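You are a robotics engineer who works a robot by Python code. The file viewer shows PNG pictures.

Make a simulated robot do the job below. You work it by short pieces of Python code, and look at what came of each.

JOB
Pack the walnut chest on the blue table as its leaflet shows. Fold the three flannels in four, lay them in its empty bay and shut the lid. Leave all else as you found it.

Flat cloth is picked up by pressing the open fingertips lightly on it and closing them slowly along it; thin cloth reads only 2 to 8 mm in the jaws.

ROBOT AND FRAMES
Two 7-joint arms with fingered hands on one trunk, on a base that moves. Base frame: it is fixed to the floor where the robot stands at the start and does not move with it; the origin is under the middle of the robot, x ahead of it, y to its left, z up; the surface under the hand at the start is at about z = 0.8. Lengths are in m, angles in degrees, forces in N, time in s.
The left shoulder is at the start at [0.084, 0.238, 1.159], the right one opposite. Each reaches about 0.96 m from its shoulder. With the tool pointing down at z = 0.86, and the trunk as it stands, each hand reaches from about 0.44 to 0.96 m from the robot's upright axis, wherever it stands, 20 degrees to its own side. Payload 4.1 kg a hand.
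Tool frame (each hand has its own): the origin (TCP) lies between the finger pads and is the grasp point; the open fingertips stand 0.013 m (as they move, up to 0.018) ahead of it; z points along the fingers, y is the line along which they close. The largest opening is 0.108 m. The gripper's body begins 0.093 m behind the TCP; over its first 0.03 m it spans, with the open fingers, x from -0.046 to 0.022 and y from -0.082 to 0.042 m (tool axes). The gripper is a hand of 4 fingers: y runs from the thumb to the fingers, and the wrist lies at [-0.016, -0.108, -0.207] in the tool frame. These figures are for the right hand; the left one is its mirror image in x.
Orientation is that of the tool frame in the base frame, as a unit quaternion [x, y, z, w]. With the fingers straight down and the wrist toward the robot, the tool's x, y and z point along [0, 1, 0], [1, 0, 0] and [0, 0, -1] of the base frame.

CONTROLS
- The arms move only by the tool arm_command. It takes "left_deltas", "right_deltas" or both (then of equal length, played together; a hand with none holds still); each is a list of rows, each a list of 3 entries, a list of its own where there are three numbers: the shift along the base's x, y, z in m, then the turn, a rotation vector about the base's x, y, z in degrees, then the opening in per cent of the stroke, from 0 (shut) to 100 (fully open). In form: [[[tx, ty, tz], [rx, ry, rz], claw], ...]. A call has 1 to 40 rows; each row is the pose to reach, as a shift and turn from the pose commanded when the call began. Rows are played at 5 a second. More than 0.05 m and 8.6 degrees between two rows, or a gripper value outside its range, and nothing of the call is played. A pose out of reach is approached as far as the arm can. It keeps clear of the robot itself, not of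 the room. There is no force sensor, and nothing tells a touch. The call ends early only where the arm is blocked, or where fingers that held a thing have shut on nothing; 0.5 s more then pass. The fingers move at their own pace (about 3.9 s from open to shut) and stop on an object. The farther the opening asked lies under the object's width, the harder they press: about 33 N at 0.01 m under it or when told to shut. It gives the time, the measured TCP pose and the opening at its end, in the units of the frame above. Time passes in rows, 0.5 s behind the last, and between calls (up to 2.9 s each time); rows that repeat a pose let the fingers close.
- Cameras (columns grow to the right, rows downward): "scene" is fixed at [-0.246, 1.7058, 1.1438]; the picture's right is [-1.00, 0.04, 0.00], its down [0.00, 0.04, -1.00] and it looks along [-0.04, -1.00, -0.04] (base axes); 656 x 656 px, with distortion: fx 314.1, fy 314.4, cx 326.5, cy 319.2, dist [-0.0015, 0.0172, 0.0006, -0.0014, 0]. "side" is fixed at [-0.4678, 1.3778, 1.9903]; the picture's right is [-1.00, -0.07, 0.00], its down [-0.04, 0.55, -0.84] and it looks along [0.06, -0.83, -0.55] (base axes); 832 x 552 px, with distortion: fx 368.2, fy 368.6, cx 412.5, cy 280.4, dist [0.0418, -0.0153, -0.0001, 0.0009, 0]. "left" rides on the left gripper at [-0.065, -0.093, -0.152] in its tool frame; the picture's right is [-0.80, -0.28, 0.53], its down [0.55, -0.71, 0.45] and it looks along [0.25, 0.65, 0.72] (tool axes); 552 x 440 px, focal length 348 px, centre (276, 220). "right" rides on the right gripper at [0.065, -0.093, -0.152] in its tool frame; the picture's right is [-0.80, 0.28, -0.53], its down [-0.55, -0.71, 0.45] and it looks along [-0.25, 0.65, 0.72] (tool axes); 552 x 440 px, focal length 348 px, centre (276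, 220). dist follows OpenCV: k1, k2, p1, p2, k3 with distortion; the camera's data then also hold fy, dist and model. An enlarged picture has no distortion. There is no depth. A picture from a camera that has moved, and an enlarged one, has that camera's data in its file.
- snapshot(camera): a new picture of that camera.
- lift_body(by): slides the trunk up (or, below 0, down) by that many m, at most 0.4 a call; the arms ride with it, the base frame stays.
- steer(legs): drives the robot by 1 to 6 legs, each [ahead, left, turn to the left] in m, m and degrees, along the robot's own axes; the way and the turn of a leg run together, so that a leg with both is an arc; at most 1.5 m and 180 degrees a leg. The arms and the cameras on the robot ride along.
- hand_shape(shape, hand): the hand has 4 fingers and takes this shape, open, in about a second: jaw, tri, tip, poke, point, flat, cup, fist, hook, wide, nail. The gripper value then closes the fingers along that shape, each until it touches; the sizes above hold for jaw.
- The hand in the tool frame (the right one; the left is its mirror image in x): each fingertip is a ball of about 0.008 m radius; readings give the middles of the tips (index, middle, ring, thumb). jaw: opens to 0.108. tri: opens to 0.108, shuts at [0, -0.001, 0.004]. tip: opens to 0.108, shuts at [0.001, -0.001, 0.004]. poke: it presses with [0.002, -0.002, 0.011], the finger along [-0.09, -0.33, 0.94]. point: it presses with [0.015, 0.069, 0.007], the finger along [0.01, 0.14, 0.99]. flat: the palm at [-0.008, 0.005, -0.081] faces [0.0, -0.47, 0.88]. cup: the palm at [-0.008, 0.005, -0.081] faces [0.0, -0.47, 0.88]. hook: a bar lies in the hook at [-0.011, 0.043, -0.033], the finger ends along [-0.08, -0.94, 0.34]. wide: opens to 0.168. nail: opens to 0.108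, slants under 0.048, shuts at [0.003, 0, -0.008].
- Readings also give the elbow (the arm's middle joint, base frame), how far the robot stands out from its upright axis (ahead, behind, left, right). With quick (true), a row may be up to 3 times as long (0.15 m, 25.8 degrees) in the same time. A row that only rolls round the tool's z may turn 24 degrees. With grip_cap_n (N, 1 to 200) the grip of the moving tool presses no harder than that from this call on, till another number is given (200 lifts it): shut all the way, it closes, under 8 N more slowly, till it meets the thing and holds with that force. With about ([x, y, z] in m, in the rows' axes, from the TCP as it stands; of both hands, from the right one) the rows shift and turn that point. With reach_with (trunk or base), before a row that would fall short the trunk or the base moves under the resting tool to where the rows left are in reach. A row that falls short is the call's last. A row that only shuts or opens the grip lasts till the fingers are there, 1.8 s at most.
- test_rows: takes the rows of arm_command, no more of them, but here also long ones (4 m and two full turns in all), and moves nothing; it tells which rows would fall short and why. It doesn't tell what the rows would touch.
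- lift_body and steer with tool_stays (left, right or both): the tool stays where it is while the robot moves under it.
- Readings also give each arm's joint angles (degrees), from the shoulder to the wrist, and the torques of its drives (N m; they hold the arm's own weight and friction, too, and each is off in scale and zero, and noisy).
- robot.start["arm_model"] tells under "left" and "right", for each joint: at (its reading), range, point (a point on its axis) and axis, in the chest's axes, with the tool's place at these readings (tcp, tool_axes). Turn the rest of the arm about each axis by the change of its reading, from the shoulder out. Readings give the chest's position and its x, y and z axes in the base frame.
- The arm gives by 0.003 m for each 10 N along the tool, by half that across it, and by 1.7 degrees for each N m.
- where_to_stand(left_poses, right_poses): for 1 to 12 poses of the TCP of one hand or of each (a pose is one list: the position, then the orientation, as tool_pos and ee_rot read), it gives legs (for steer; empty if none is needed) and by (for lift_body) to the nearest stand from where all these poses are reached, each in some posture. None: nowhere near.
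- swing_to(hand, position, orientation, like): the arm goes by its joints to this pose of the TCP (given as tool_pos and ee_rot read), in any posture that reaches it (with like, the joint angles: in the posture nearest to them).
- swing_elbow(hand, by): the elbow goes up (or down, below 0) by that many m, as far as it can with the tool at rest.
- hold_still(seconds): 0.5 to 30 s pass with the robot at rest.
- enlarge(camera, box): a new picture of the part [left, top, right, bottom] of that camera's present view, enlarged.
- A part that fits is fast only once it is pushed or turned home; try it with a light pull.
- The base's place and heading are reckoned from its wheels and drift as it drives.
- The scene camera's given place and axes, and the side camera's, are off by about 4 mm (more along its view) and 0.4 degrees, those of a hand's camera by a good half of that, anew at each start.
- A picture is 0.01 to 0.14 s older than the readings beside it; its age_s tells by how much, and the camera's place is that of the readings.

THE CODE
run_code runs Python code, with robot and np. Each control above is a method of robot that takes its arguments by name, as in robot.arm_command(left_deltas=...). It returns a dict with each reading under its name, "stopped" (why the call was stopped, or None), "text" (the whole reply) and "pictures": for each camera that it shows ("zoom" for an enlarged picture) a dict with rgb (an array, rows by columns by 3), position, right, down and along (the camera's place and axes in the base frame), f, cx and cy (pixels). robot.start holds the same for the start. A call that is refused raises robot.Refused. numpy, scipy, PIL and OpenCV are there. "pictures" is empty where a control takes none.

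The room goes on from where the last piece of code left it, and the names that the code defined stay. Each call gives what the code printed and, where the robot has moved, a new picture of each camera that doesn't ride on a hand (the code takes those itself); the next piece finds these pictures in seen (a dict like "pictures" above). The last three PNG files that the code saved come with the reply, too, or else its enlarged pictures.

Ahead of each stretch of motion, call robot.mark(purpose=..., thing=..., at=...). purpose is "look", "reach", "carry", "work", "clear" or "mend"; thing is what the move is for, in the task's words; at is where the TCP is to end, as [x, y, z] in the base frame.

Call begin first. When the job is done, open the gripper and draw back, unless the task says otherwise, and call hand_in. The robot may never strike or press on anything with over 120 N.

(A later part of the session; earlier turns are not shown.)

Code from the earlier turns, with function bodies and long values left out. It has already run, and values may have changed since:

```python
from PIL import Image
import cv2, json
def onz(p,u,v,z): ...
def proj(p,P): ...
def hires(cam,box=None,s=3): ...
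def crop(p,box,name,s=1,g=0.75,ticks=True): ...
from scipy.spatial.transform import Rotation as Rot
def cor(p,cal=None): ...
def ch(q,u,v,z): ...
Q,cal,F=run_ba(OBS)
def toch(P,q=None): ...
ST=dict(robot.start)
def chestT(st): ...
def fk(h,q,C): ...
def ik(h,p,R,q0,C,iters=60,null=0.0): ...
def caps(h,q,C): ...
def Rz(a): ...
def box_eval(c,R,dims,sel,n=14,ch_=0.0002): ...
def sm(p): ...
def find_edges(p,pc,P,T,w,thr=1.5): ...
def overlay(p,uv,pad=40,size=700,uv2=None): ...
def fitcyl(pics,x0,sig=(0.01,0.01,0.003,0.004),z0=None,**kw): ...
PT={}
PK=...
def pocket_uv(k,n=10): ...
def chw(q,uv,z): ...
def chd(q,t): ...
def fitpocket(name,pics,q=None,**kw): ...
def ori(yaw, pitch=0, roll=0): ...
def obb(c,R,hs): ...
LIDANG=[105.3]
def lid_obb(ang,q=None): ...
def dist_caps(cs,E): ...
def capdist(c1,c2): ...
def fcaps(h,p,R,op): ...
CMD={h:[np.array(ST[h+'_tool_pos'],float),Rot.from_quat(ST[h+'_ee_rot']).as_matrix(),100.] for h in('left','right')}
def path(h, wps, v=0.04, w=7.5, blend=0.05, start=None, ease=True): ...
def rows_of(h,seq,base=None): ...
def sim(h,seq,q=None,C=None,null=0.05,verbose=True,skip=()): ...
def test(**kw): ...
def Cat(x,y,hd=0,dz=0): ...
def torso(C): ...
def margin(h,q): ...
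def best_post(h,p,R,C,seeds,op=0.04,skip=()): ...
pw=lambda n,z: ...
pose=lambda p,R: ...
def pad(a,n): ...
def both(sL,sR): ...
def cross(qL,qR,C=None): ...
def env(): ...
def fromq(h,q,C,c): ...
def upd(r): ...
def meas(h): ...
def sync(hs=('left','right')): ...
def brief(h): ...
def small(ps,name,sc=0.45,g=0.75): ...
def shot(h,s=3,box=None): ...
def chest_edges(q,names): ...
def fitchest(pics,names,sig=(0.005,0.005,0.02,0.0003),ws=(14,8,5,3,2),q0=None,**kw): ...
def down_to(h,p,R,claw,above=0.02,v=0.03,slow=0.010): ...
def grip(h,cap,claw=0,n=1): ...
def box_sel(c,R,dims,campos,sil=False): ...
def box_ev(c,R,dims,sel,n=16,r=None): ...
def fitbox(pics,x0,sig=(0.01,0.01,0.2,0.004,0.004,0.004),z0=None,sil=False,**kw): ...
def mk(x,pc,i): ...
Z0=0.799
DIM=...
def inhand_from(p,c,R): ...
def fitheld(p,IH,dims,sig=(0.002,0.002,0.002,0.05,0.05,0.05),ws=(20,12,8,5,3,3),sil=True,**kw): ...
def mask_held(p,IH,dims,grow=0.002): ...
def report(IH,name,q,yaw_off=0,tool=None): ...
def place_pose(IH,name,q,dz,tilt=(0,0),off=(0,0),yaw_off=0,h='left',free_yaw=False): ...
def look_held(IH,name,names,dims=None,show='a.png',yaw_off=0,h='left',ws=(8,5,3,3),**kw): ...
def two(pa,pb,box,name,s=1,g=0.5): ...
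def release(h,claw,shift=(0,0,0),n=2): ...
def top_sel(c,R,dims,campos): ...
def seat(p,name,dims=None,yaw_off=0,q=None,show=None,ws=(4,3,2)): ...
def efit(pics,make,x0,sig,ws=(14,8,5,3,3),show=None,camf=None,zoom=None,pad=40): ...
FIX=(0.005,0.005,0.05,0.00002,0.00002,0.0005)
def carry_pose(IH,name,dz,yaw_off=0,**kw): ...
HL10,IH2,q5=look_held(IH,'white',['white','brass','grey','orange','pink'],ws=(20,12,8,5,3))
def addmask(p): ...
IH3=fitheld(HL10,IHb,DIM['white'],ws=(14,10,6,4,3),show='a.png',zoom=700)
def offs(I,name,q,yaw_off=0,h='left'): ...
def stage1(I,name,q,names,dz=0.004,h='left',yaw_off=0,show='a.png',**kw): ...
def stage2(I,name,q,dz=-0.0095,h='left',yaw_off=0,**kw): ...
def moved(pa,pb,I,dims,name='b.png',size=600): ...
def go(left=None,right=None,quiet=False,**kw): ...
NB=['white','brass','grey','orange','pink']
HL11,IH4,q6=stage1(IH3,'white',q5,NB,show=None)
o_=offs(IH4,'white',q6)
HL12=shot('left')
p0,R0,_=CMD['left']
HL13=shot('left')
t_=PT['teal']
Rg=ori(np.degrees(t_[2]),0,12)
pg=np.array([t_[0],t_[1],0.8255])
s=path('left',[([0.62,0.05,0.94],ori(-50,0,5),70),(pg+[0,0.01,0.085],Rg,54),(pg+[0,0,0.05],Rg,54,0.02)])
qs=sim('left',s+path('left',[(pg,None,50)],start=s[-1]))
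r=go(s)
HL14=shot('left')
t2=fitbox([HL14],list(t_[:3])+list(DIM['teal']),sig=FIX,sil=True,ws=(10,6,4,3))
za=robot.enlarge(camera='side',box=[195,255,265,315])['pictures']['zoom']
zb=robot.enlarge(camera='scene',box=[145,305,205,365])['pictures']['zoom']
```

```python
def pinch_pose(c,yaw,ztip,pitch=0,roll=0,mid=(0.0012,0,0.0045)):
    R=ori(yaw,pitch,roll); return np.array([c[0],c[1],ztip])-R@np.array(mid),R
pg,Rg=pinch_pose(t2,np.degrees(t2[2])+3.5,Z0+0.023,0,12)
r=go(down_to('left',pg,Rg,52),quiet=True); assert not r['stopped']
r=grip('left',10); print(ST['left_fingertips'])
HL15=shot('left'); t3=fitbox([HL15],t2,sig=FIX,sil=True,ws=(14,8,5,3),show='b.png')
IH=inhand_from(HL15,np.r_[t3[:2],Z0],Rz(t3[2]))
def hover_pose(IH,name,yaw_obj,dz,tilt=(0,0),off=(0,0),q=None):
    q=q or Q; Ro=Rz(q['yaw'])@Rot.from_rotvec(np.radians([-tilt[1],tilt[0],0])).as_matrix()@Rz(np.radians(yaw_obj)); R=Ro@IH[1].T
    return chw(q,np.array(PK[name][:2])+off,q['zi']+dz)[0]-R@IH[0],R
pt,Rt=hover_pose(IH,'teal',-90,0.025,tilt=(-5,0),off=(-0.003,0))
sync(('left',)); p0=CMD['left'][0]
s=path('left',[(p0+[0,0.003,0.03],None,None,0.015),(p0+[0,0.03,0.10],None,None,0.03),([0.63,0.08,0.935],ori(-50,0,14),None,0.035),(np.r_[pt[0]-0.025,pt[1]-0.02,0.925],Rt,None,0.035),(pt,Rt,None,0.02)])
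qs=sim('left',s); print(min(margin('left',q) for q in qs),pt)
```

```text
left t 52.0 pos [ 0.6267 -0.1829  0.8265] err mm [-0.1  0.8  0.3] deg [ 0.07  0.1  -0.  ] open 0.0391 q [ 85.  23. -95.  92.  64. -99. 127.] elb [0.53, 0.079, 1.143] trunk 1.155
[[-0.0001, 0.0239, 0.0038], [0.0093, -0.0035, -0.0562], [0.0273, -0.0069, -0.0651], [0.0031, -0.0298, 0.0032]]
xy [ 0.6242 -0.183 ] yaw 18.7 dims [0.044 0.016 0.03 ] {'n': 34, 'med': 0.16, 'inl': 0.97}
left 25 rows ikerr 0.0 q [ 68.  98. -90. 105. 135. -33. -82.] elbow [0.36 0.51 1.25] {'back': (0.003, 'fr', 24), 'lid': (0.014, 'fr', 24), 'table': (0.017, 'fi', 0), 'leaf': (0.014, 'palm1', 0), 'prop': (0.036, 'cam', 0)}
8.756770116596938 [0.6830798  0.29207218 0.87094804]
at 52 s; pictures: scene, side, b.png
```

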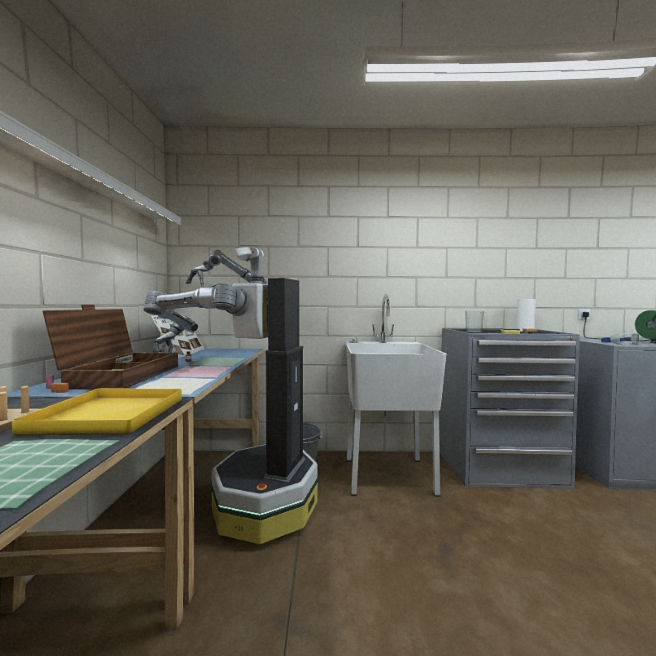

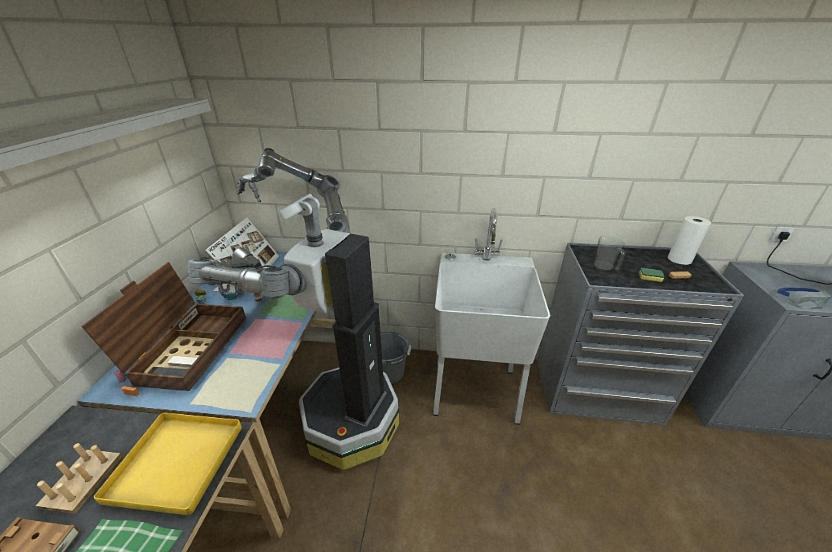

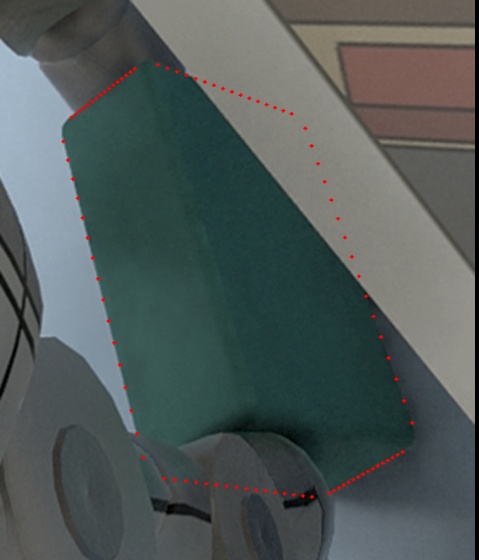

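```python
def fcaps(h,p,R,op):
    sx=1 if h=='right' else -1; T=lambda x,y,z:p+R@np.array([sx*x,y,z]); w=op/2+0.008
    d=dict(fi=(T(0.003,w,0.004),T(0.008,max(w,0.045),-0.04),0.009),th=(T(-0.003,-w,0.002),T(-0.005,-0.049,-0.06),0.01))
    if ST[h+'_shape']=='jaw': d.update(fm=(T(-0.01,w,0.004),T(-0.008,min(0.069,w+0.027),-0.04),0.009),fr=(T(-0.028,w,0),T(-0.03,min(0.062,w+0.02),-0.04),0.009))
    else: d.update(fm=(T(-0.01,0.035,-0.034),T(-0.01,0.0,-0.036),0.009),fr=(T(-0.03,0.03,-0.036),T(-0.028,0.0,-0.042),0.0095))
    return d
robot.mark(purpose='carry',thing='teal block',at=(pt-[0,0,0.033]).tolist())
r=go(s); assert not r['stopped']
NT=['teal','red','bottle','pink','wax','brass','grey']
HL16,IH2,q5=look_held(IH,'teal',NT,yaw_off=90,ws=(20,12,8,5,3))
```

```text
left t 58.3 pos [0.683  0.2917 0.8717] err mm [-0.1 -0.4  0.8] deg [ 0.05 -0.04  0.32] open 0.0382 q [  88.   98. -112.  105.  141.  -30.  -86.] elb [0.368, 0.501, 1.27] trunk 1.153
held shift mm [ 0.8 -1.3  0.3] deg [ 0.59 -0.17 -0.17] {'n': 82, 'med': 0.07, 'inl': 1.0}
chest [0.6058 0.1976] -2.78 zi 0.8184 {'n': 150, 'med': 0.36, 'inl': 1.0}
bottom centre off pocket (u,v) mm [-2.6  1.7] above insert mm 25.9 yaw 0.73 tilt(u,v) [-4.82 -0.61]
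at 58 s; pictures: scene, side, a.png
```

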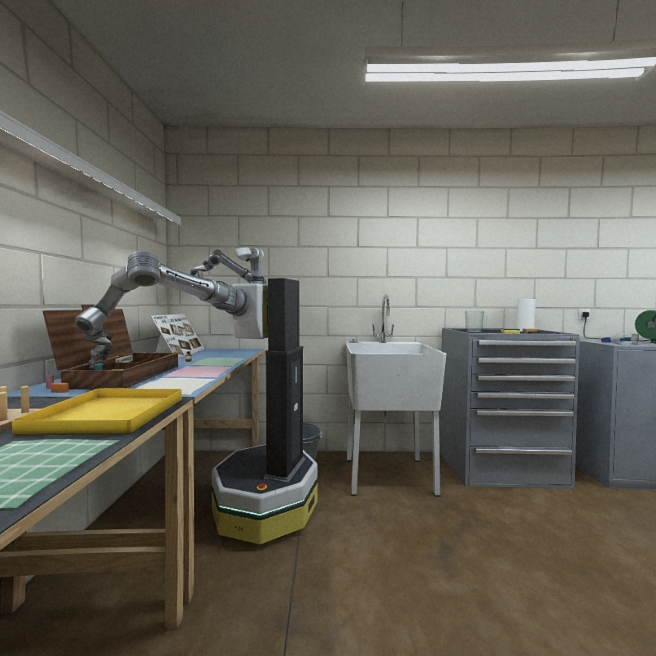

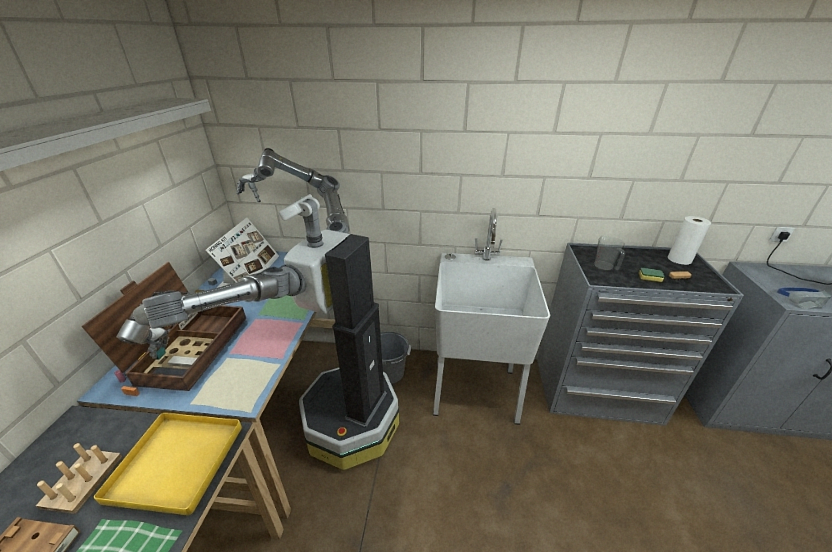

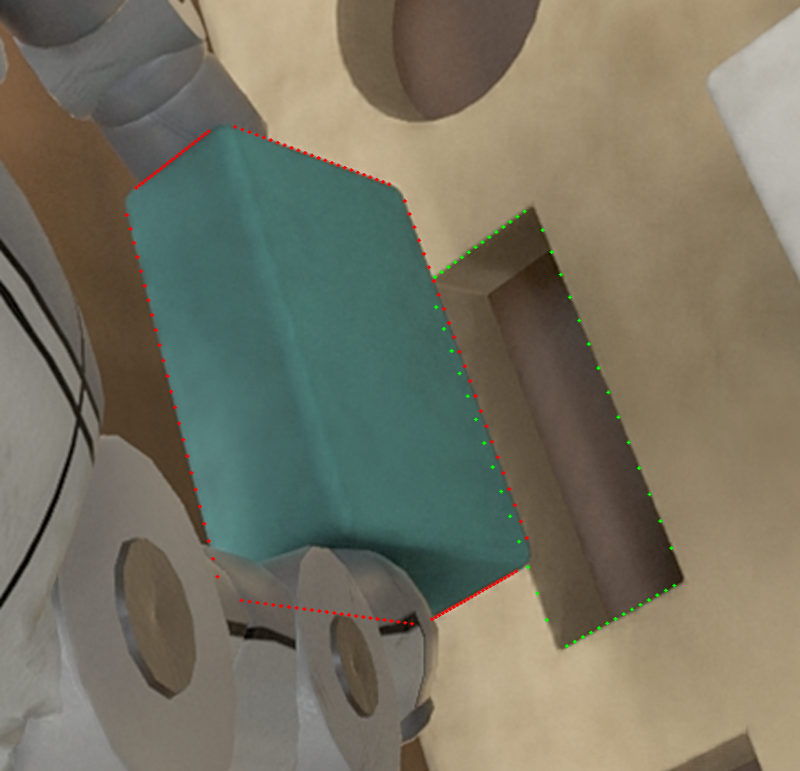

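```python
HL17,IH3,q6=stage1(IH2,'teal',q5,NT[1:],dz=0.0035,yaw_off=90,tilt=(-4.5,0),off=(0.0003,0),show='a.png')
o_=offs(IH3,'teal',q6,90); assert np.abs(o_[0]).max()<1.5 and abs(o_[2])<2
r=stage2(IH3,'teal',q6,dz=-0.0085,yaw_off=90,tilt=(-4,0),off=(0.0003,0))
HL18=shot('left'); moved(HL17,HL18,IH3,DIM['teal'],size=450); report(IH3,'teal',q6,90)
```

```text
held shift mm [-0.2 -0.1 -0.1] deg [-0.09 -0.11  0.02] {'n': 83, 'med': 0.06, 'inl': 1.0}
chest [0.6057 0.1976] -2.82 zi 0.8184 {'n': 131, 'med': 0.21, 'inl': 1.0}
bottom centre off pocket (u,v) mm [ 0.57 -0.74] above insert mm 3.1 yaw -0.28 tilt(u,v) [-4.54  0.11]
left t 61.3 pos [0.6858 0.2906 0.8371] err mm [-0.5  0.5 -0.2] deg [-0.12  0.05 -0.29] open 0.0382 q [  81.   94. -109.  101.  146.  -30.  -94.] elb [0.387, 0.492, 1.253] trunk 1.153
bottom centre off pocket (u,v) mm [-0.26  0.42] above insert mm -8.7 yaw -0.29 tilt(u,v) [-3.96  0.15]
at 61 s; pictures: scene, side, a.png, b.png
```

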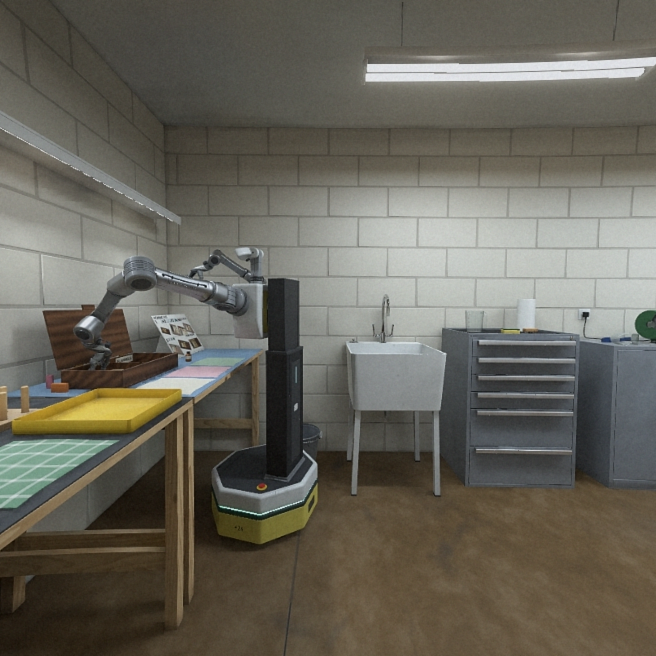

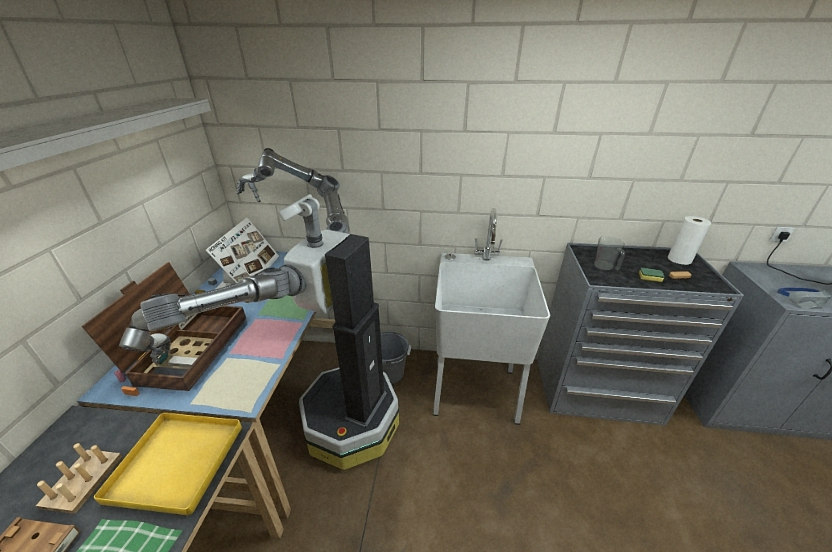

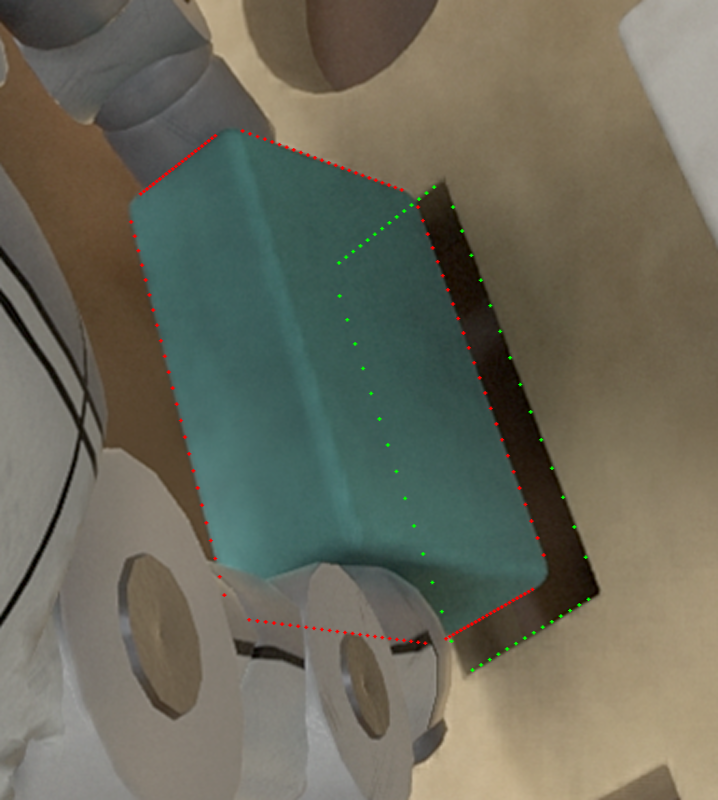

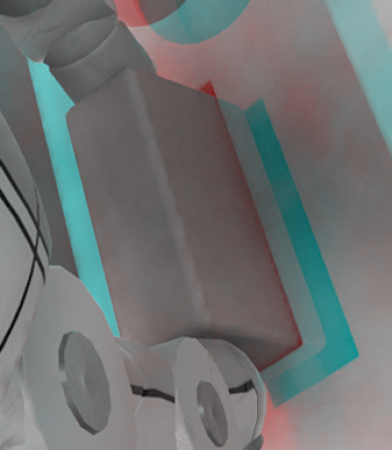

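```python
Q.update(cx=0.6056,cy=0.1978,yaw=np.radians(-2.78),zf=0.807,zi=0.8184)
def lid_frame(ang,q=None):
    q=q or Q; R0=Rz(q['yaw']); H=ch(q,0.1225,0,0.875); a=np.radians(ang)
    return H,R0@np.array([-np.cos(a),0,np.sin(a)]),R0@np.array([np.sin(a),0,np.cos(a)]),R0[:,1]
def lid_obb(ang,q=None):
    H,d,n,v=lid_frame(ang,q); R=np.stack([d,v,np.cross(d,v)],1)
    return obb(H+d*0.1225+n*0.005,R,[0.1195,0.23,0.005]),obb(H+d*0.254+n*0.005,R,[0.012,0.035,0.006])
LIDANG[0]=102.9
def lid_pt(ang,r,v,n_=0.005):
    H,d,n,vv=lid_frame(ang); return H+d*r+n*n_+vv*v
print(lid_pt(102.9,0.2418,0.229,0),F['lidTL'],lid_pt(102.9,0.2418,-0.229,0),F['lidTR'])
def lid_hand(ang,pitch,r=0.217,v=-0.165,roll=0):
    R=ori(np.degrees(Q['yaw']),pitch,roll); return lid_pt(ang,r,v)-R@np.array([0,0,0.003]),R
C2=Cat(0.08,0.0,-19.2)
Cn=chestT(ST); 
p0,R0,_=CMD['left']
sL0=release('left',46,(0,0,-0.001),3); sL0+=path('left',[(p0+[-0.006,0,0.03],None,47,0.012),(p0+[-0.04,0,0.11],None,55,0.03),([0.56,0.30,1.19],ori(-70,0,0),75)],start=sL0[-1])
qa=sim('left',sL0); print(min(margin('left',q) for q in qa))
qR0=np.radians(ST['right_joint angles']); stR=fromq('right',qR0,C2,100)
pg,Rg=lid_hand(102.9,8)
sR=path('right',[(pg+[-0.01,-0.06,0.085],Rg,45),(pg+[0.008,0,0.05],Rg,42),(pg,Rg,42,0.02)],start=stR)
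qb=sim('right',sR,qR0,C2,skip=()); print(min(margin('right',q) for q in qb),cross([qa[-1]]*len(qb),qb,C2))
arc=[(*lid_hand(a,8+(102.9-a)/58*25),0) for a in np.linspace(102.9,45,13)]
qc=sim('right',arc,qb[-1],C2,skip=('lid','tab')); print(min(margin('right',q) for q in qc),cross([qa[-1]]*len(qc),qc,C2))
LIDANG[0]=45
for yaw,roll in((-90,14),(0,0),(-45,8)):
    stL=fromq('left',qa[-1],C2,70)
    sL=path('left',[([0.79,0.10,0.97],ori(yaw,0,roll),70),([0.81,0.07,0.826],None,65)],start=stL)
    qd=sim('left',sL,qa[-1],C2); print(yaw,min(margin('left',q) for q in qd),cross(qd,[qc[-1]]*len(qd),C2))
LIDANG[0]=102.9
```

```text
[0.79298094 0.41797093 1.11069726] [0.79238846 0.41904392 1.10951164] [ 0.77076743 -0.03949006  1.11069726] [ 0.77033858 -0.0398342   1.11060662]
left 17 rows ikerr 0.0 q [ 88. 118. -62. 114. 137. -75. -29.] elbow [0.24 0.54 1.3 ] {'back': (0.005, 'fr', 0), 'lid': (0.017, 'fr', 0), 'table': (0.024, 'fi', 2)}
21.150173328382404
right 19 rows ikerr 0.0 q [ 114.   13.  -84.   62. -104.   65. -115.] elbow [ 0.45 -0.26  1.32] {'lid': (0.013, 'fr', 17)}
31.821965007286412 (np.float64(0.1438349960267217), 'palm1', 'cam', 15)
right 13 rows ikerr 0.0 q [ 134.    8.  -95.  117. -129.   86.  -46.] elbow [ 0.4  -0.18  1.41] {}
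27.487096412278117 (np.float64(0.08208005663243448), 'upper', 'wrist', 12)
left 15 rows ikerr 0.0 q [ 63.  72. -79. 104.  93. -32. -35.] elbow [0.56 0.42 1.15] {'lid': (0.01, 'elbow', 14), 'table': (0.013, 'fi', 14)}
-90 25.13598399483291 (np.float64(0.0818505689034113), 'upper', 'wrist', 14)
left 16 rows ikerr 0.0 q [ 60.  66. -81. 113.  35. -69.  95.] elbow [0.57 0.39 1.12] {'back': (0.031, 'th', 13), 'lid': (-0.034, 'wrist', 15), 'tab': (0.006, 'fore1', 13), 'wall': (0.023, 'fi', 15), 'table': (0.014, 'fi', 15)}
0 11.849043386347406 (np.float64(0.05174164491636664), 'wrist', 'palm1', 10)
left 15 rows ikerr 0.0 q [ 58.  71. -79. 111.  43. -43.  46.] elbow [0.55 0.42 1.13] {'lid': (-0.018, 'wrist', 14), 'tab': (0.017, 'fore1', 12), 'wall': (0.029, 'palm2', 14), 'table': (0.013, 'fi', 14)}
-45 17.0491002817123 (np.float64(0.0820447189582354), 'upper', 'wrist', 0)
at 61 s; pictures: none, as the robot has not moved
```

```python
robot.mark(purpose='clear',thing='teal block',at=[0.56,0.31,1.11])
sL0=release('left',46,(0,0,-0.001),3); sL0+=path('left',[(p0+[-0.006,0,0.03],None,47,0.012),(p0+[-0.04,0,0.11],None,55,0.03),([0.56,0.31,1.11],ori(-75,0,0),75)],start=sL0[-1])
qa=sim('left',sL0); r=go(sL0); assert not r['stopped']
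robot.mark(purpose='reach',thing='lid',at=pg.tolist())
r=robot.lift_body(by=0.08); upd(r); print(r['stopped'])
r=robot.steer(legs=[[0.0756,0.0263,0]]); upd(r); sync(); print(r['stopped'],ST['robot x, y, heading'],ST['chest position']); brief('left'); brief('right')
HL19=shot('left')
q7=fitchest([HL19],['red','bottle','pink','wax','brass','grey','orange'],sig=(0.005,0.005,0.02,0.002),ws=(20,12,8,5,3,2))
x=seat(HL19,'teal',yaw_off=90,q=q7); small([HL19],'a.png',0.5)
```

```text
left 16 rows ikerr 0.0 q [ 81. 120. -69. 117. 138. -66. -42.] elbow [0.23 0.55 1.3 ] {'back': (0.005, 'fr', 0), 'lid': (0.017, 'fr', 0), 'table': (0.024, 'fi', 2)}
left t 64.9 pos [0.5593 0.3106 1.1108] err mm [-0.7  0.6  0.8] deg [0.23 0.03 0.06] open 0.0828 q [109. 120. -93. 119. 132. -70. -38.] elb [0.232, 0.554, 1.274] trunk 1.154
None
None [0.0833, 0.001, -19.2] [0.0838, -0.0007, 1.2327]
left t 68.2 pos [0.6396 0.3102 1.1907] err mm [0. 0. 0.] deg [0. 0. 0.] open 0.0828 q [110. 120. -94. 118. 132. -71. -38.] elb [0.313, 0.554, 1.352] trunk 1.233
right t 68.2 pos [ 0.6278 -0.48    1.3522] err mm [0. 0. 0.] deg [0. 0. 0.] open 0.1078 q [  92.   73.  -48.   90. -107.   82. -141.] elb [0.216, -0.593, 1.373] trunk 1.233
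chest [0.6046 0.1984] -2.78 zi 0.8182 {'n': 193, 'med': 0.09, 'inl': 0.99}
teal seat off mm [0.  0.5 3. ] deg [-1.2 -0.7 -0.1] {'n': 51, 'med': 0.11, 'inl': 1.0}
at 68 s; pictures: scene, side, a.png
```

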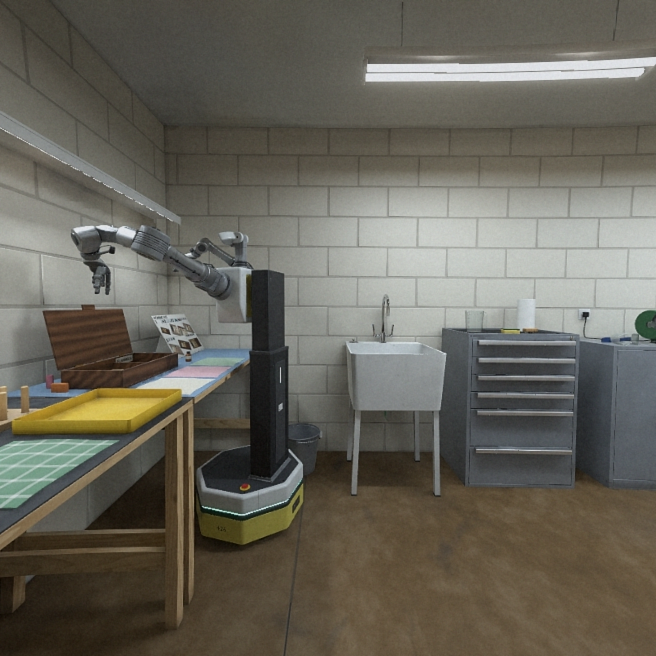

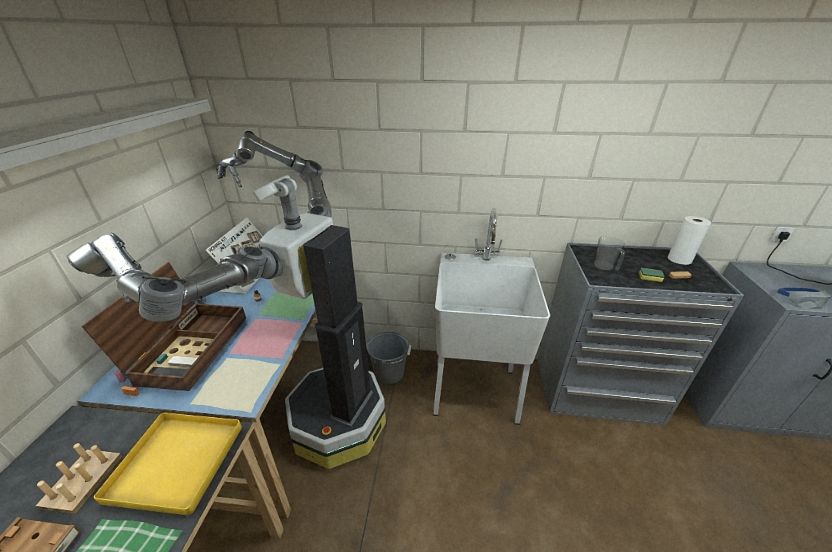

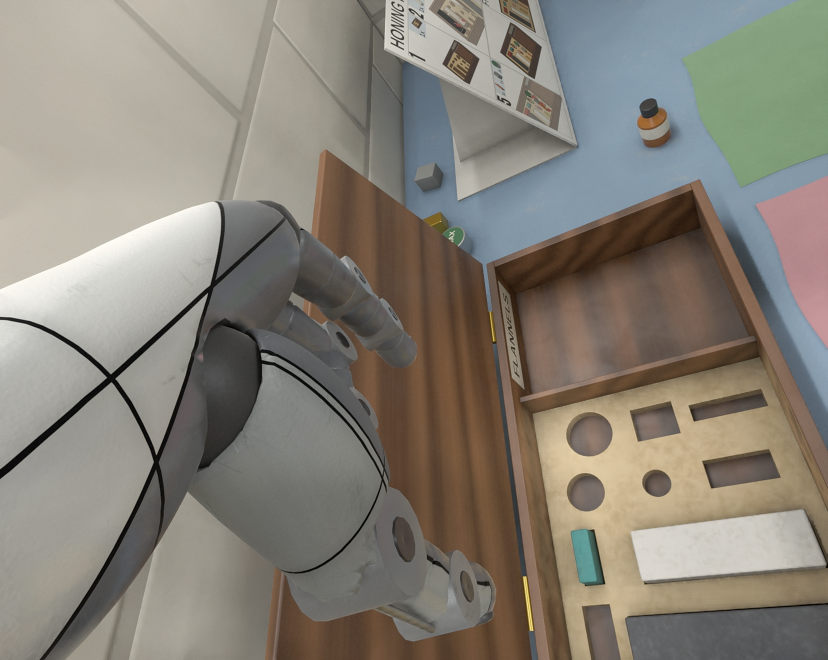

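```python
Q.update(cx=0.6049,cy=0.1982)
pg,Rg=lid_hand(102.9,8)
sR=path('right',[(pg+[-0.01,-0.07,0.095],Rg,45),(pg+[0.008,0,0.055],Rg,42,0.03)])
qb=sim('right',sR); qL=np.radians(ST['left_joint angles']); print(cross([qL]*len(qb),qb))
r=robot.test_rows(right_deltas=rows_of('right',sR)); print(r['text'].split('\n')[0]); assert 'every row' in r['text']
r=go(right=sR)
HR2=shot('right'); pc=cor(HR2)
E_=np.array([lid_pt(102.9,0.2418,v,n_) for v in np.linspace(-0.229,0.0,24) for n_ in(0,0.01)]+[lid_pt(102.9,r_,-0.229,0) for r_ in np.linspace(0.01,0.24,12)])
Image.fromarray(overlay(HR2,proj(pc,E_),pad=300,size=800)).save('a.png'); print(ST['right_fingertips'])
```

```text
right 17 rows ikerr 0.0 q [ 111.   11.  -83.   60. -107.   64. -115.] elbow [ 0.46 -0.26  1.37] {'lid': (0.025, 'th', 16)}
(np.float64(0.15197840424677392), 'palm1', 'cam', 16)
every row is in reach
right t 72.7 pos [0.7811 0.0236 1.1419] err mm [ 1.  -1.3 -1.5] deg [-0.13 -0.11  0.01] open 0.0466 q [ 100.    9.  -63.   64. -126.   77. -120.] elb [0.47, -0.274, 1.312] trunk 1.233
[[0.0077, 0.031, 0.0041], [-0.0105, 0.0304, 0.0042], [-0.0281, 0.0304, 0.0004], [-0.0025, -0.0309, 0.0033]]
at 73 s; pictures: scene, side, a.png
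```

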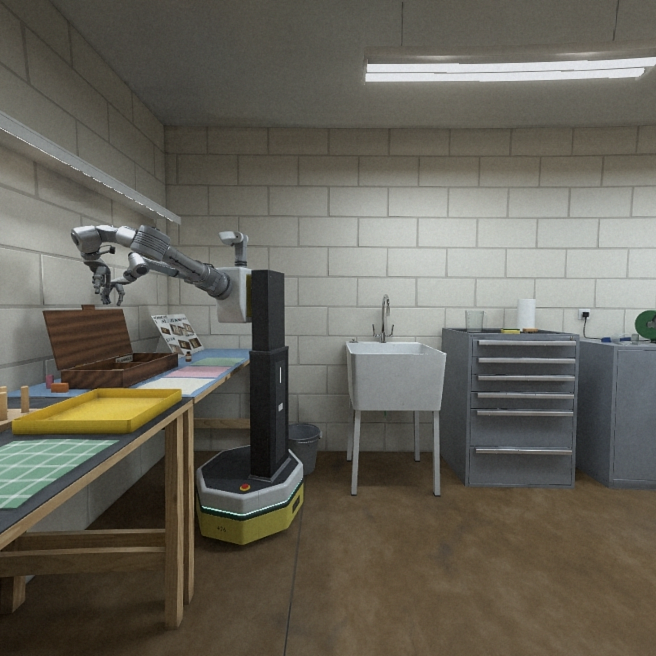

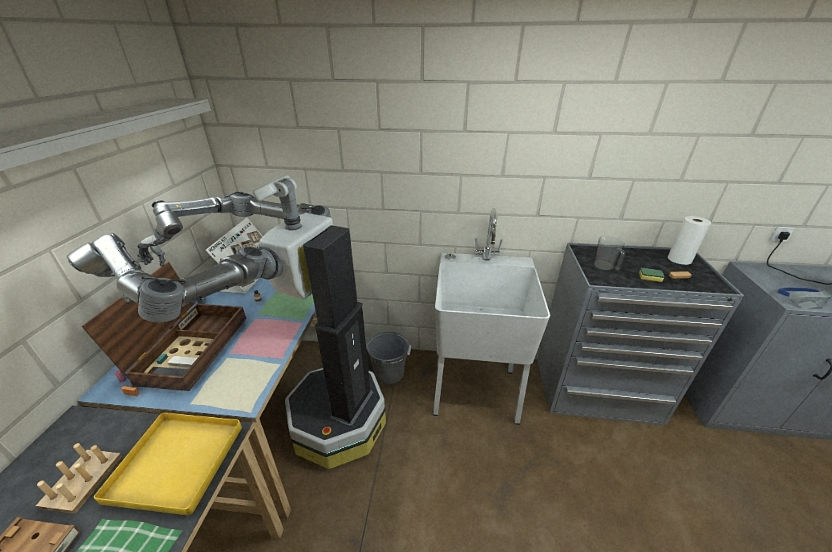

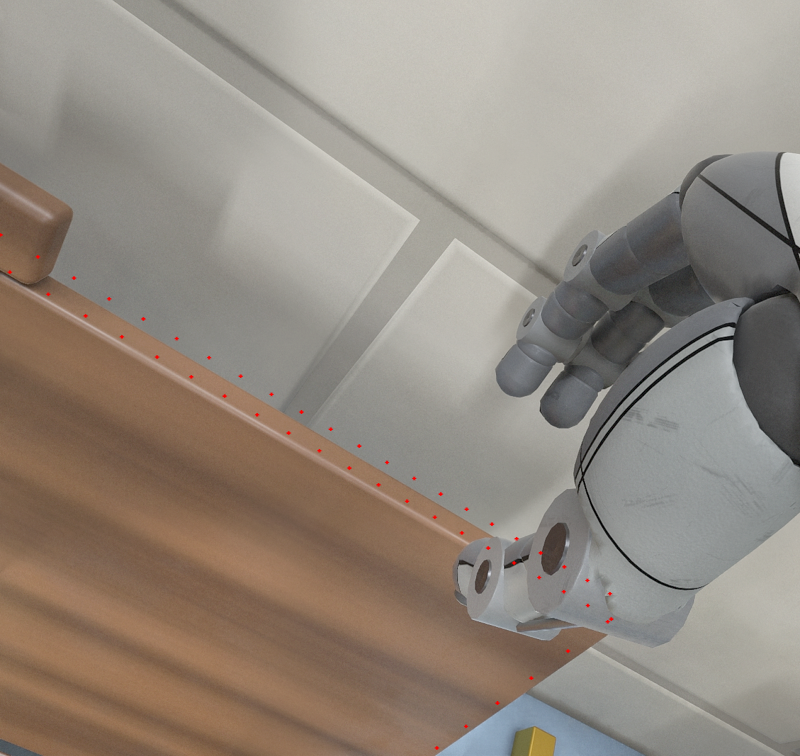

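```python
def lid_hand(ang,pitch,r=0.217,v=-0.165,roll=0):
    R=ori(np.degrees(Q['yaw']),pitch,roll); return lid_pt(ang,r,v,0.004)-R@np.array([0,0,0.003]),R
pg,Rg=lid_hand(102.9,8)
sync(('right',)); r=go(right=path('right',[(pg+[0.004,0,0.02],Rg,34,0.02),(pg,Rg,24,0.012)]),quiet=True); assert not r['stopped']
r=grip('right',10); print(ST['right_fingertips'])
def ease(n): t=np.linspace(0,1,n+1)[1:]; return 0.5*(t+(t*t*(3-2*t)))
def lid_arc(a0,a1,p0_,p1_,n,claw=0,**kw): return [(*lid_hand(a0+(a1-a0)*t,p0_+(p1_-p0_)*t,**kw),claw) for t in ease(n)]
arc=lid_arc(102.9,33,8,38,16)
qc=sim('right',arc,skip=('lid','tab')); print(min(margin('right',q) for q in qc),cross([qL]*len(qc),qc),min(dist_caps({k:v for k,v in caps('right',qc[-1],chestT(ST)).items() if k!='upper'},torso(chestT(ST)))))
r=robot.test_rows(right_deltas=rows_of('right',arc)); print(r['text'].split('\n')[0])
small([shot('right',2)],'a.png',0.6)
```

```text
right t 76.3 pos [0.7709 0.0241 1.0881] err mm [-0.2 -0.8 -0.5] deg [0.11 0.45 0.19] open 0.0061 q [  96.    9.  -67.   68. -128.   75. -116.] elb [0.472, -0.282, 1.285] trunk 1.233
[[0.0092, 0.0071, 0.0042], [-0.009, 0.008, 0.0028], [-0.0269, 0.008, 0.0005], [0.0006, -0.0148, 0.0024]]
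right 16 rows ikerr 0.0 q [ 132.  -12. -107.  115. -135.   95.  -25.] elbow [ 0.41 -0.07  1.4 ] {}
11.103428134466352 (np.float64(0.08130802550370003), 'upper', 'wrist', 13) (np.float64(0.06559982446426965), 'wrist', 'torso')
every row is in reach
at 76 s; pictures: scene, side, a.png
```

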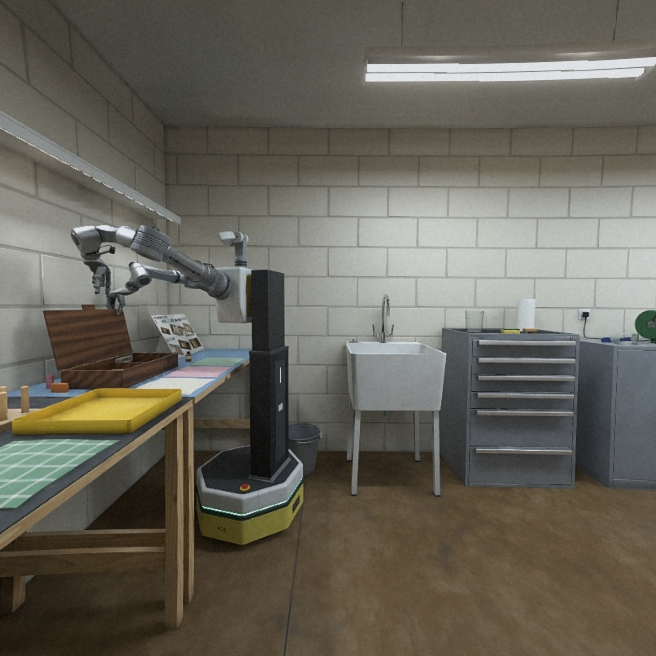

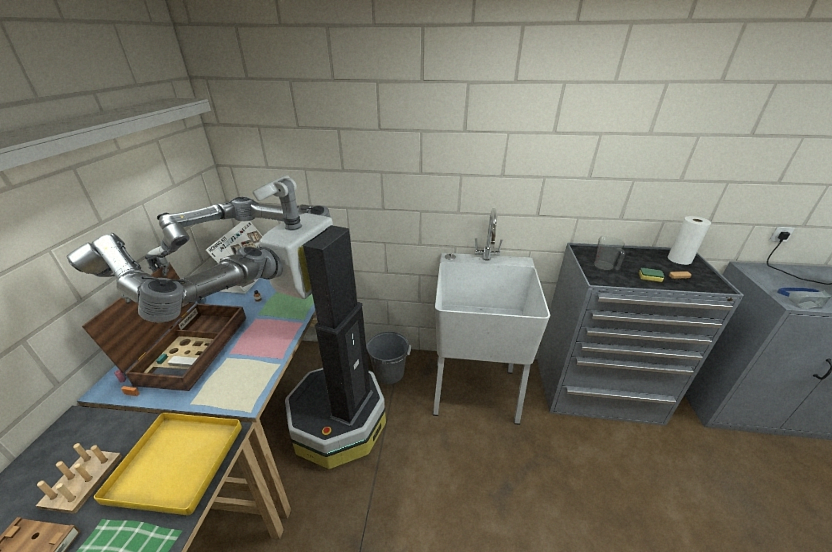

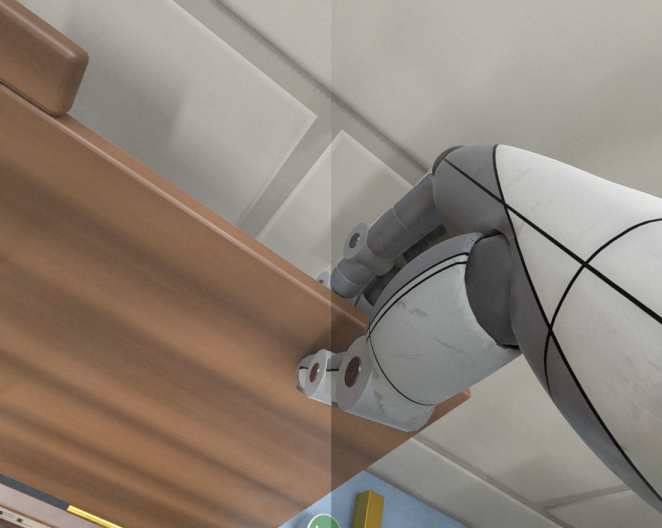

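```python
arc=lid_arc(102.9,35,8,37,18)
robot.mark(purpose='work',thing='lid, tipped forward to get at the red block',at=arc[-1][0].tolist())
r=go(right=arc); LIDANG[0]=35; print(ST['right_fingertips'])
HL20=shot('left'); small([HL20],'a.png',0.6)
HS4=hires('side',[110,290,250,385],6); crop(HS4,[0,0,840,570],'b.png')
```

```text
right t 80.4 pos [0.5418 0.0357 1.0063] err mm [-0.4 -0.4  1.2] deg [ 0.07 -0.2   0.24] open 0.0048 q [ 110.   -2.  -96.  119. -150.  109.  -48.] elb [0.464, -0.187, 1.325] trunk 1.233
[[0.0092, 0.0071, 0.0042], [-0.0108, 0.0076, 0.0032], [-0.0269, 0.0053, 0.0005], [-0.0001, -0.0159, 0.0042]]
at 80 s; pictures: scene, side, a.png, b.png
```

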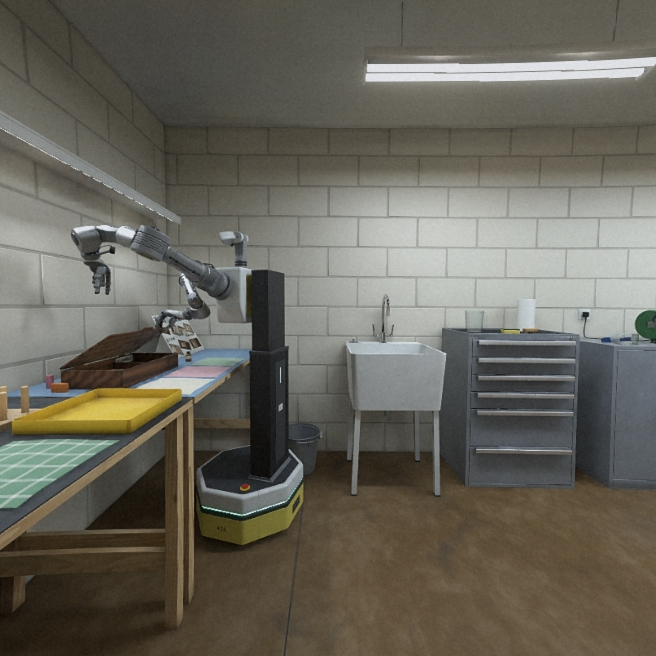

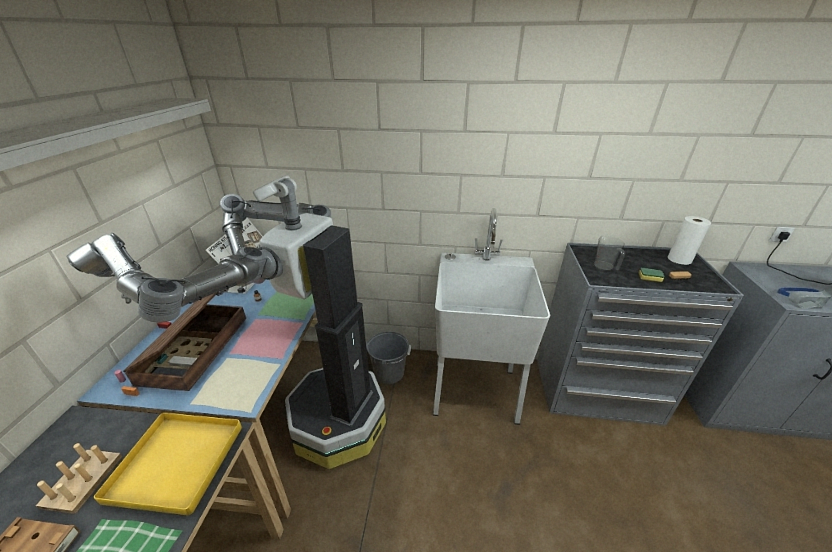

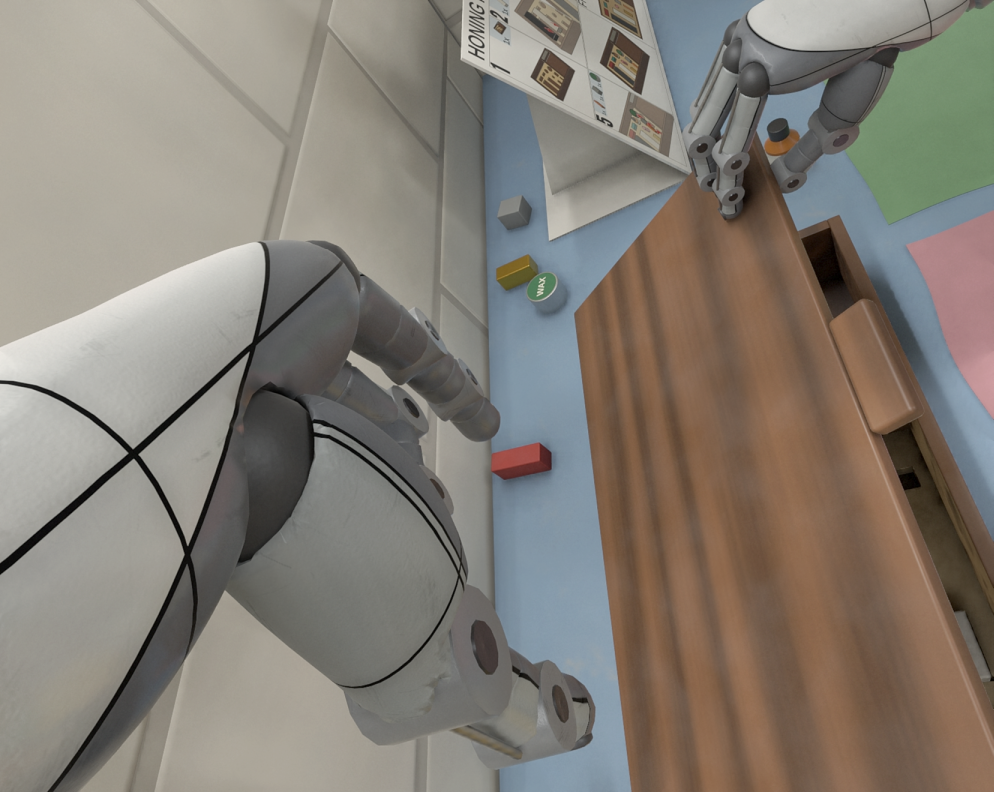

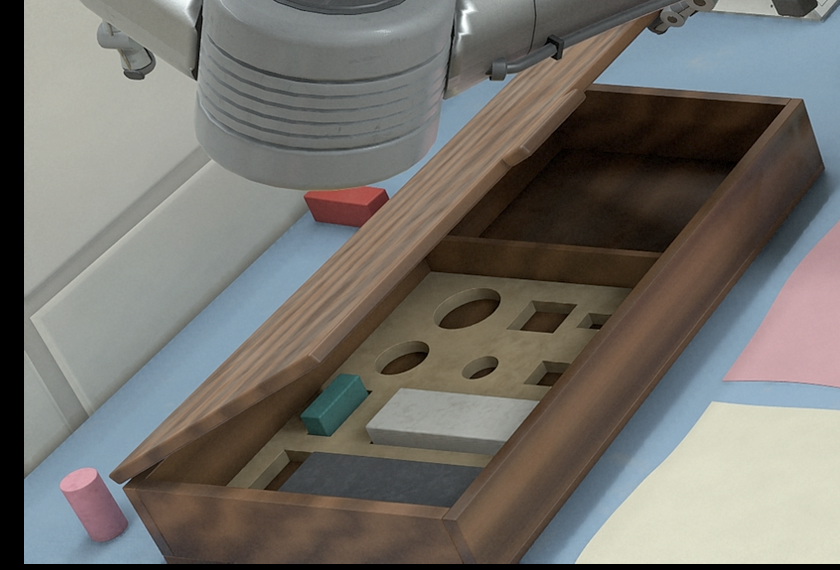

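```python
pc=cor(HL20); a=onz(pc,491/0.6,463/0.6,0.825); b_=onz(pc,544/0.6,452/0.6,0.825); print(a,b_)
c=(a+b_)/2; yw=np.arctan2(*(a-b_)[[1,0]])
rd=fitbox([HL20],[c[0],c[1],yw,0.06,0.022,0.027],sig=(0.005,0.005,0.1,0.0001,0.0001,0.003),ws=(8,5,3,2))
rd=fitbox([HL20,HS4],rd,sig=(0.005,0.005,0.1,0.0001,0.0001,0.003),ws=(4,3,2),show='a.png',zoom=400)
print('teal',seat([HS4],'teal',yaw_off=90))
for uv in [(487,330),(489,400),(493,520),(497,700)]: print(onz(pc,uv[0]/0.6,uv[1]/0.6,Z0).round(4))
qR=np.radians(ST['right_joint angles']); sync(('left',))
for pitch,roll in((0,12),(4,12),(-3,12),(0,-12)):
    pg,Rg=pinch_pose(rd,np.degrees(rd[2])+3.5,Z0+0.021,pitch,roll,mid=(0.0012,-0.002,0.0045))
    sL=path('left',[(pg+[-0.02,0.05,0.16],Rg,70),(pg+[-0.004,0,0.06],Rg,66),(pg,None,64,0.02)])
    qd=sim('left',sL); print(pitch,roll,min(margin('left',q) for q in qd),cross(qd,[qR]*len(qd)))
```

```text
[0.86450415 0.05976572 0.825     ] [0.80004513 0.06905306 0.825     ]
xy [0.8339 0.0635] yaw -7.02 dims [0.06   0.0219 0.0276] {'n': 105, 'med': 0.14, 'inl': 1.0}
xy [0.8339 0.0632] yaw -6.89 dims [0.06   0.0219 0.027 ] {'n': 171, 'med': 0.26, 'inl': 0.98}
teal seat off mm [0.6 0.9 0.3] deg [-0.9 -2.1 -0.2] {'n': 73, 'med': 0.15, 'inl': 1.0}
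teal [ 0.0006483   0.00085602  0.00030717 -0.01496225 -0.03631439 -0.0040202 ]
[ 0.872  -0.1498  0.799 ]
[ 0.8766 -0.0414  0.799 ]
[0.8825 0.1121 0.799 ]
[0.8914 0.2876 0.799 ]
left 18 rows ikerr 0.0 q [ 64.  54. -93.  97.  32. -68.  92.] elbow [0.6  0.32 1.17] {'lid': (0.004, 'wrist', 17), 'wall': (-0.002, 'fi', 17), 'table': (0.011, 'fi', 17)}
0 12 12.27882599051476 (np.float64(0.05992423537592154), 'upper', 'wrist', 17)
left 18 rows ikerr 0.0 q [ 62.  54. -92.  99.  26. -69.  95.] elbow [0.59 0.33 1.16] {'lid': (-0.011, 'wrist', 17), 'wall': (0.0, 'fi', 17), 'table': (0.011, 'th', 17)}
4 12 11.244546218260474 (np.float64(0.06063610264360451), 'upper', 'wrist', 17)
left 18 rows ikerr 0.0 q [ 65.  54. -93.  96.  37. -67.  90.] elbow [0.6  0.32 1.17] {'lid': (0.015, 'wrist', 17), 'wall': (-0.004, 'fi', 17), 'table': (0.009, 'fi', 17)}
-3 12 13.1144158638814 (np.float64(0.059305056992965656), 'upper', 'wrist', 17)
left 18 rows ikerr 0.0 q [ 55.  63. -86.  99.  27. -44. 102.] elbow [0.56 0.39 1.16] {'lid': (-0.002, 'wrist', 17), 'wall': (-0.002, 'fi', 17), 'table': (0.013, 'th', 17)}
0 -12 16.749563493277343 (np.float64(0.07312670129271395), 'upper', 'wrist', 17)
at 80 s; pictures: a.png
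```

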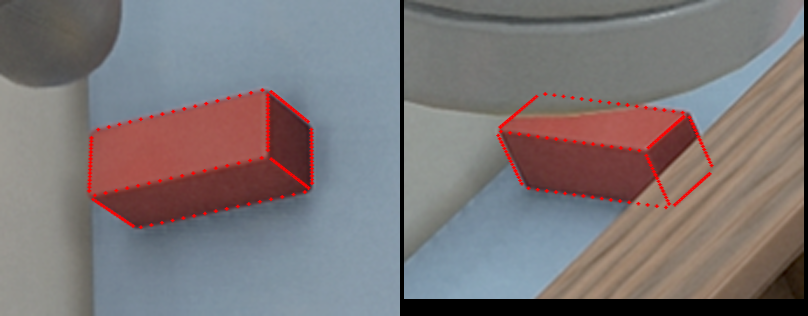

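```python
def swivel(h,p,R,q,C=None,steps=range(-8,9,2),skip=(),other=None):
    C=C or chestT(ST); E={k:v for k,v in env().items() if k not in skip}; out=[]
    for sgn in(-1,1):
        qq=q.copy()
        for k in range(0,max(steps)+1):
            if k>0:
                pp,RR,P,A=fk(h,qq,C); J=np.concatenate([np.cross(A,pp-P).T,A.T]); nv=np.linalg.svd(J)[2][-1]
                if k==1: ref=nv*np.sign(nv[2])*sgn
                nv*=np.sign(nv@ref); ref=nv; qq,e=ik(h,p,R,qq+0.12*nv,C,iters=20)
                if e>0.002: break
            if k*sgn in steps and not(k==0 and sgn==1):
                cs=caps(h,qq,C); dd=sorted(dist_caps(cs,E))[0]
                out.append((k*sgn,np.degrees(qq).round(0),fk(h,qq,C)[2][3].round(2),round(dd[0],3),dd[1:],None if other is None else round(capdist(cs,other)[0],3)))
    for o in sorted(out,key=lambda a:a[0]): print(*o)
DIM['red']=(0.06,0.022,0.028); PT['red']=rd
dirr=np.array([np.cos(rd[2]),np.sin(rd[2])])
pg,Rg=pinch_pose(rd[:2]-0.009*dirr,np.degrees(rd[2])+3.5,Z0+0.021,-3,12,mid=(0.0012,0,0.004))
sL=path('left',[(pg+[-0.02,0.05,0.16],Rg,76),(pg+[-0.004,0,0.06],Rg,76),(pg,None,76,0.02)])
qd=sim('left',sL); swivel('left',pg,Rg,qd[-1],other=caps('right',qR,chestT(ST)))
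```

```text
left 18 rows ikerr 0.0 q [ 65.  54. -93.  98.  36. -68.  91.] elbow [0.6  0.32 1.17] {'lid': (0.009, 'wrist', 17), 'wall': (0.002, 'fi', 17), 'table': (0.008, 'fi', 17)}
-8 [  89.   49. -131.   99.   42.  -50.  114.] [0.62 0.25 1.28] 0.015 ('palm2', 'wall') 0.06
-6 [  84.   52. -122.   99.   41.  -55.  108.] [0.62 0.28 1.26] 0.015 ('palm2', 'wall') 0.06
-4 [  78.   54. -113.   99.   40.  -60.  102.] [0.61 0.3  1.23] 0.013 ('wrist', 'lid') 0.061
-2 [  71.   54. -103.   99.   38.  -64.   96.] [0.61 0.31 1.2 ] 0.011 ('wrist', 'lid') 0.061
0 [ 65.  54. -93.  98.  36. -68.  91.] [0.6  0.32 1.17] 0.009 ('wrist', 'lid') 0.06
2 [ 58.  53. -84.  98.  34. -72.  86.] [0.59 0.33 1.14] 0.008 ('wrist', 'lid') 0.06
4 [ 52.  51. -74.  97.  31. -76.  80.] [0.57 0.34 1.11] -0.003 ('elbow', 'lid') 0.059
6 [ 46.  48. -65.  96.  27. -80.  74.] [0.56 0.33 1.07] -0.039 ('elbow', 'lid') 0.058
8 [ 41.  45. -56.  95.  23. -83.  68.] [0.54 0.33 1.04] -0.057 ('elbow', 'lid') 0.057
at 80 s; pictures: none, as the robot has not moved
```

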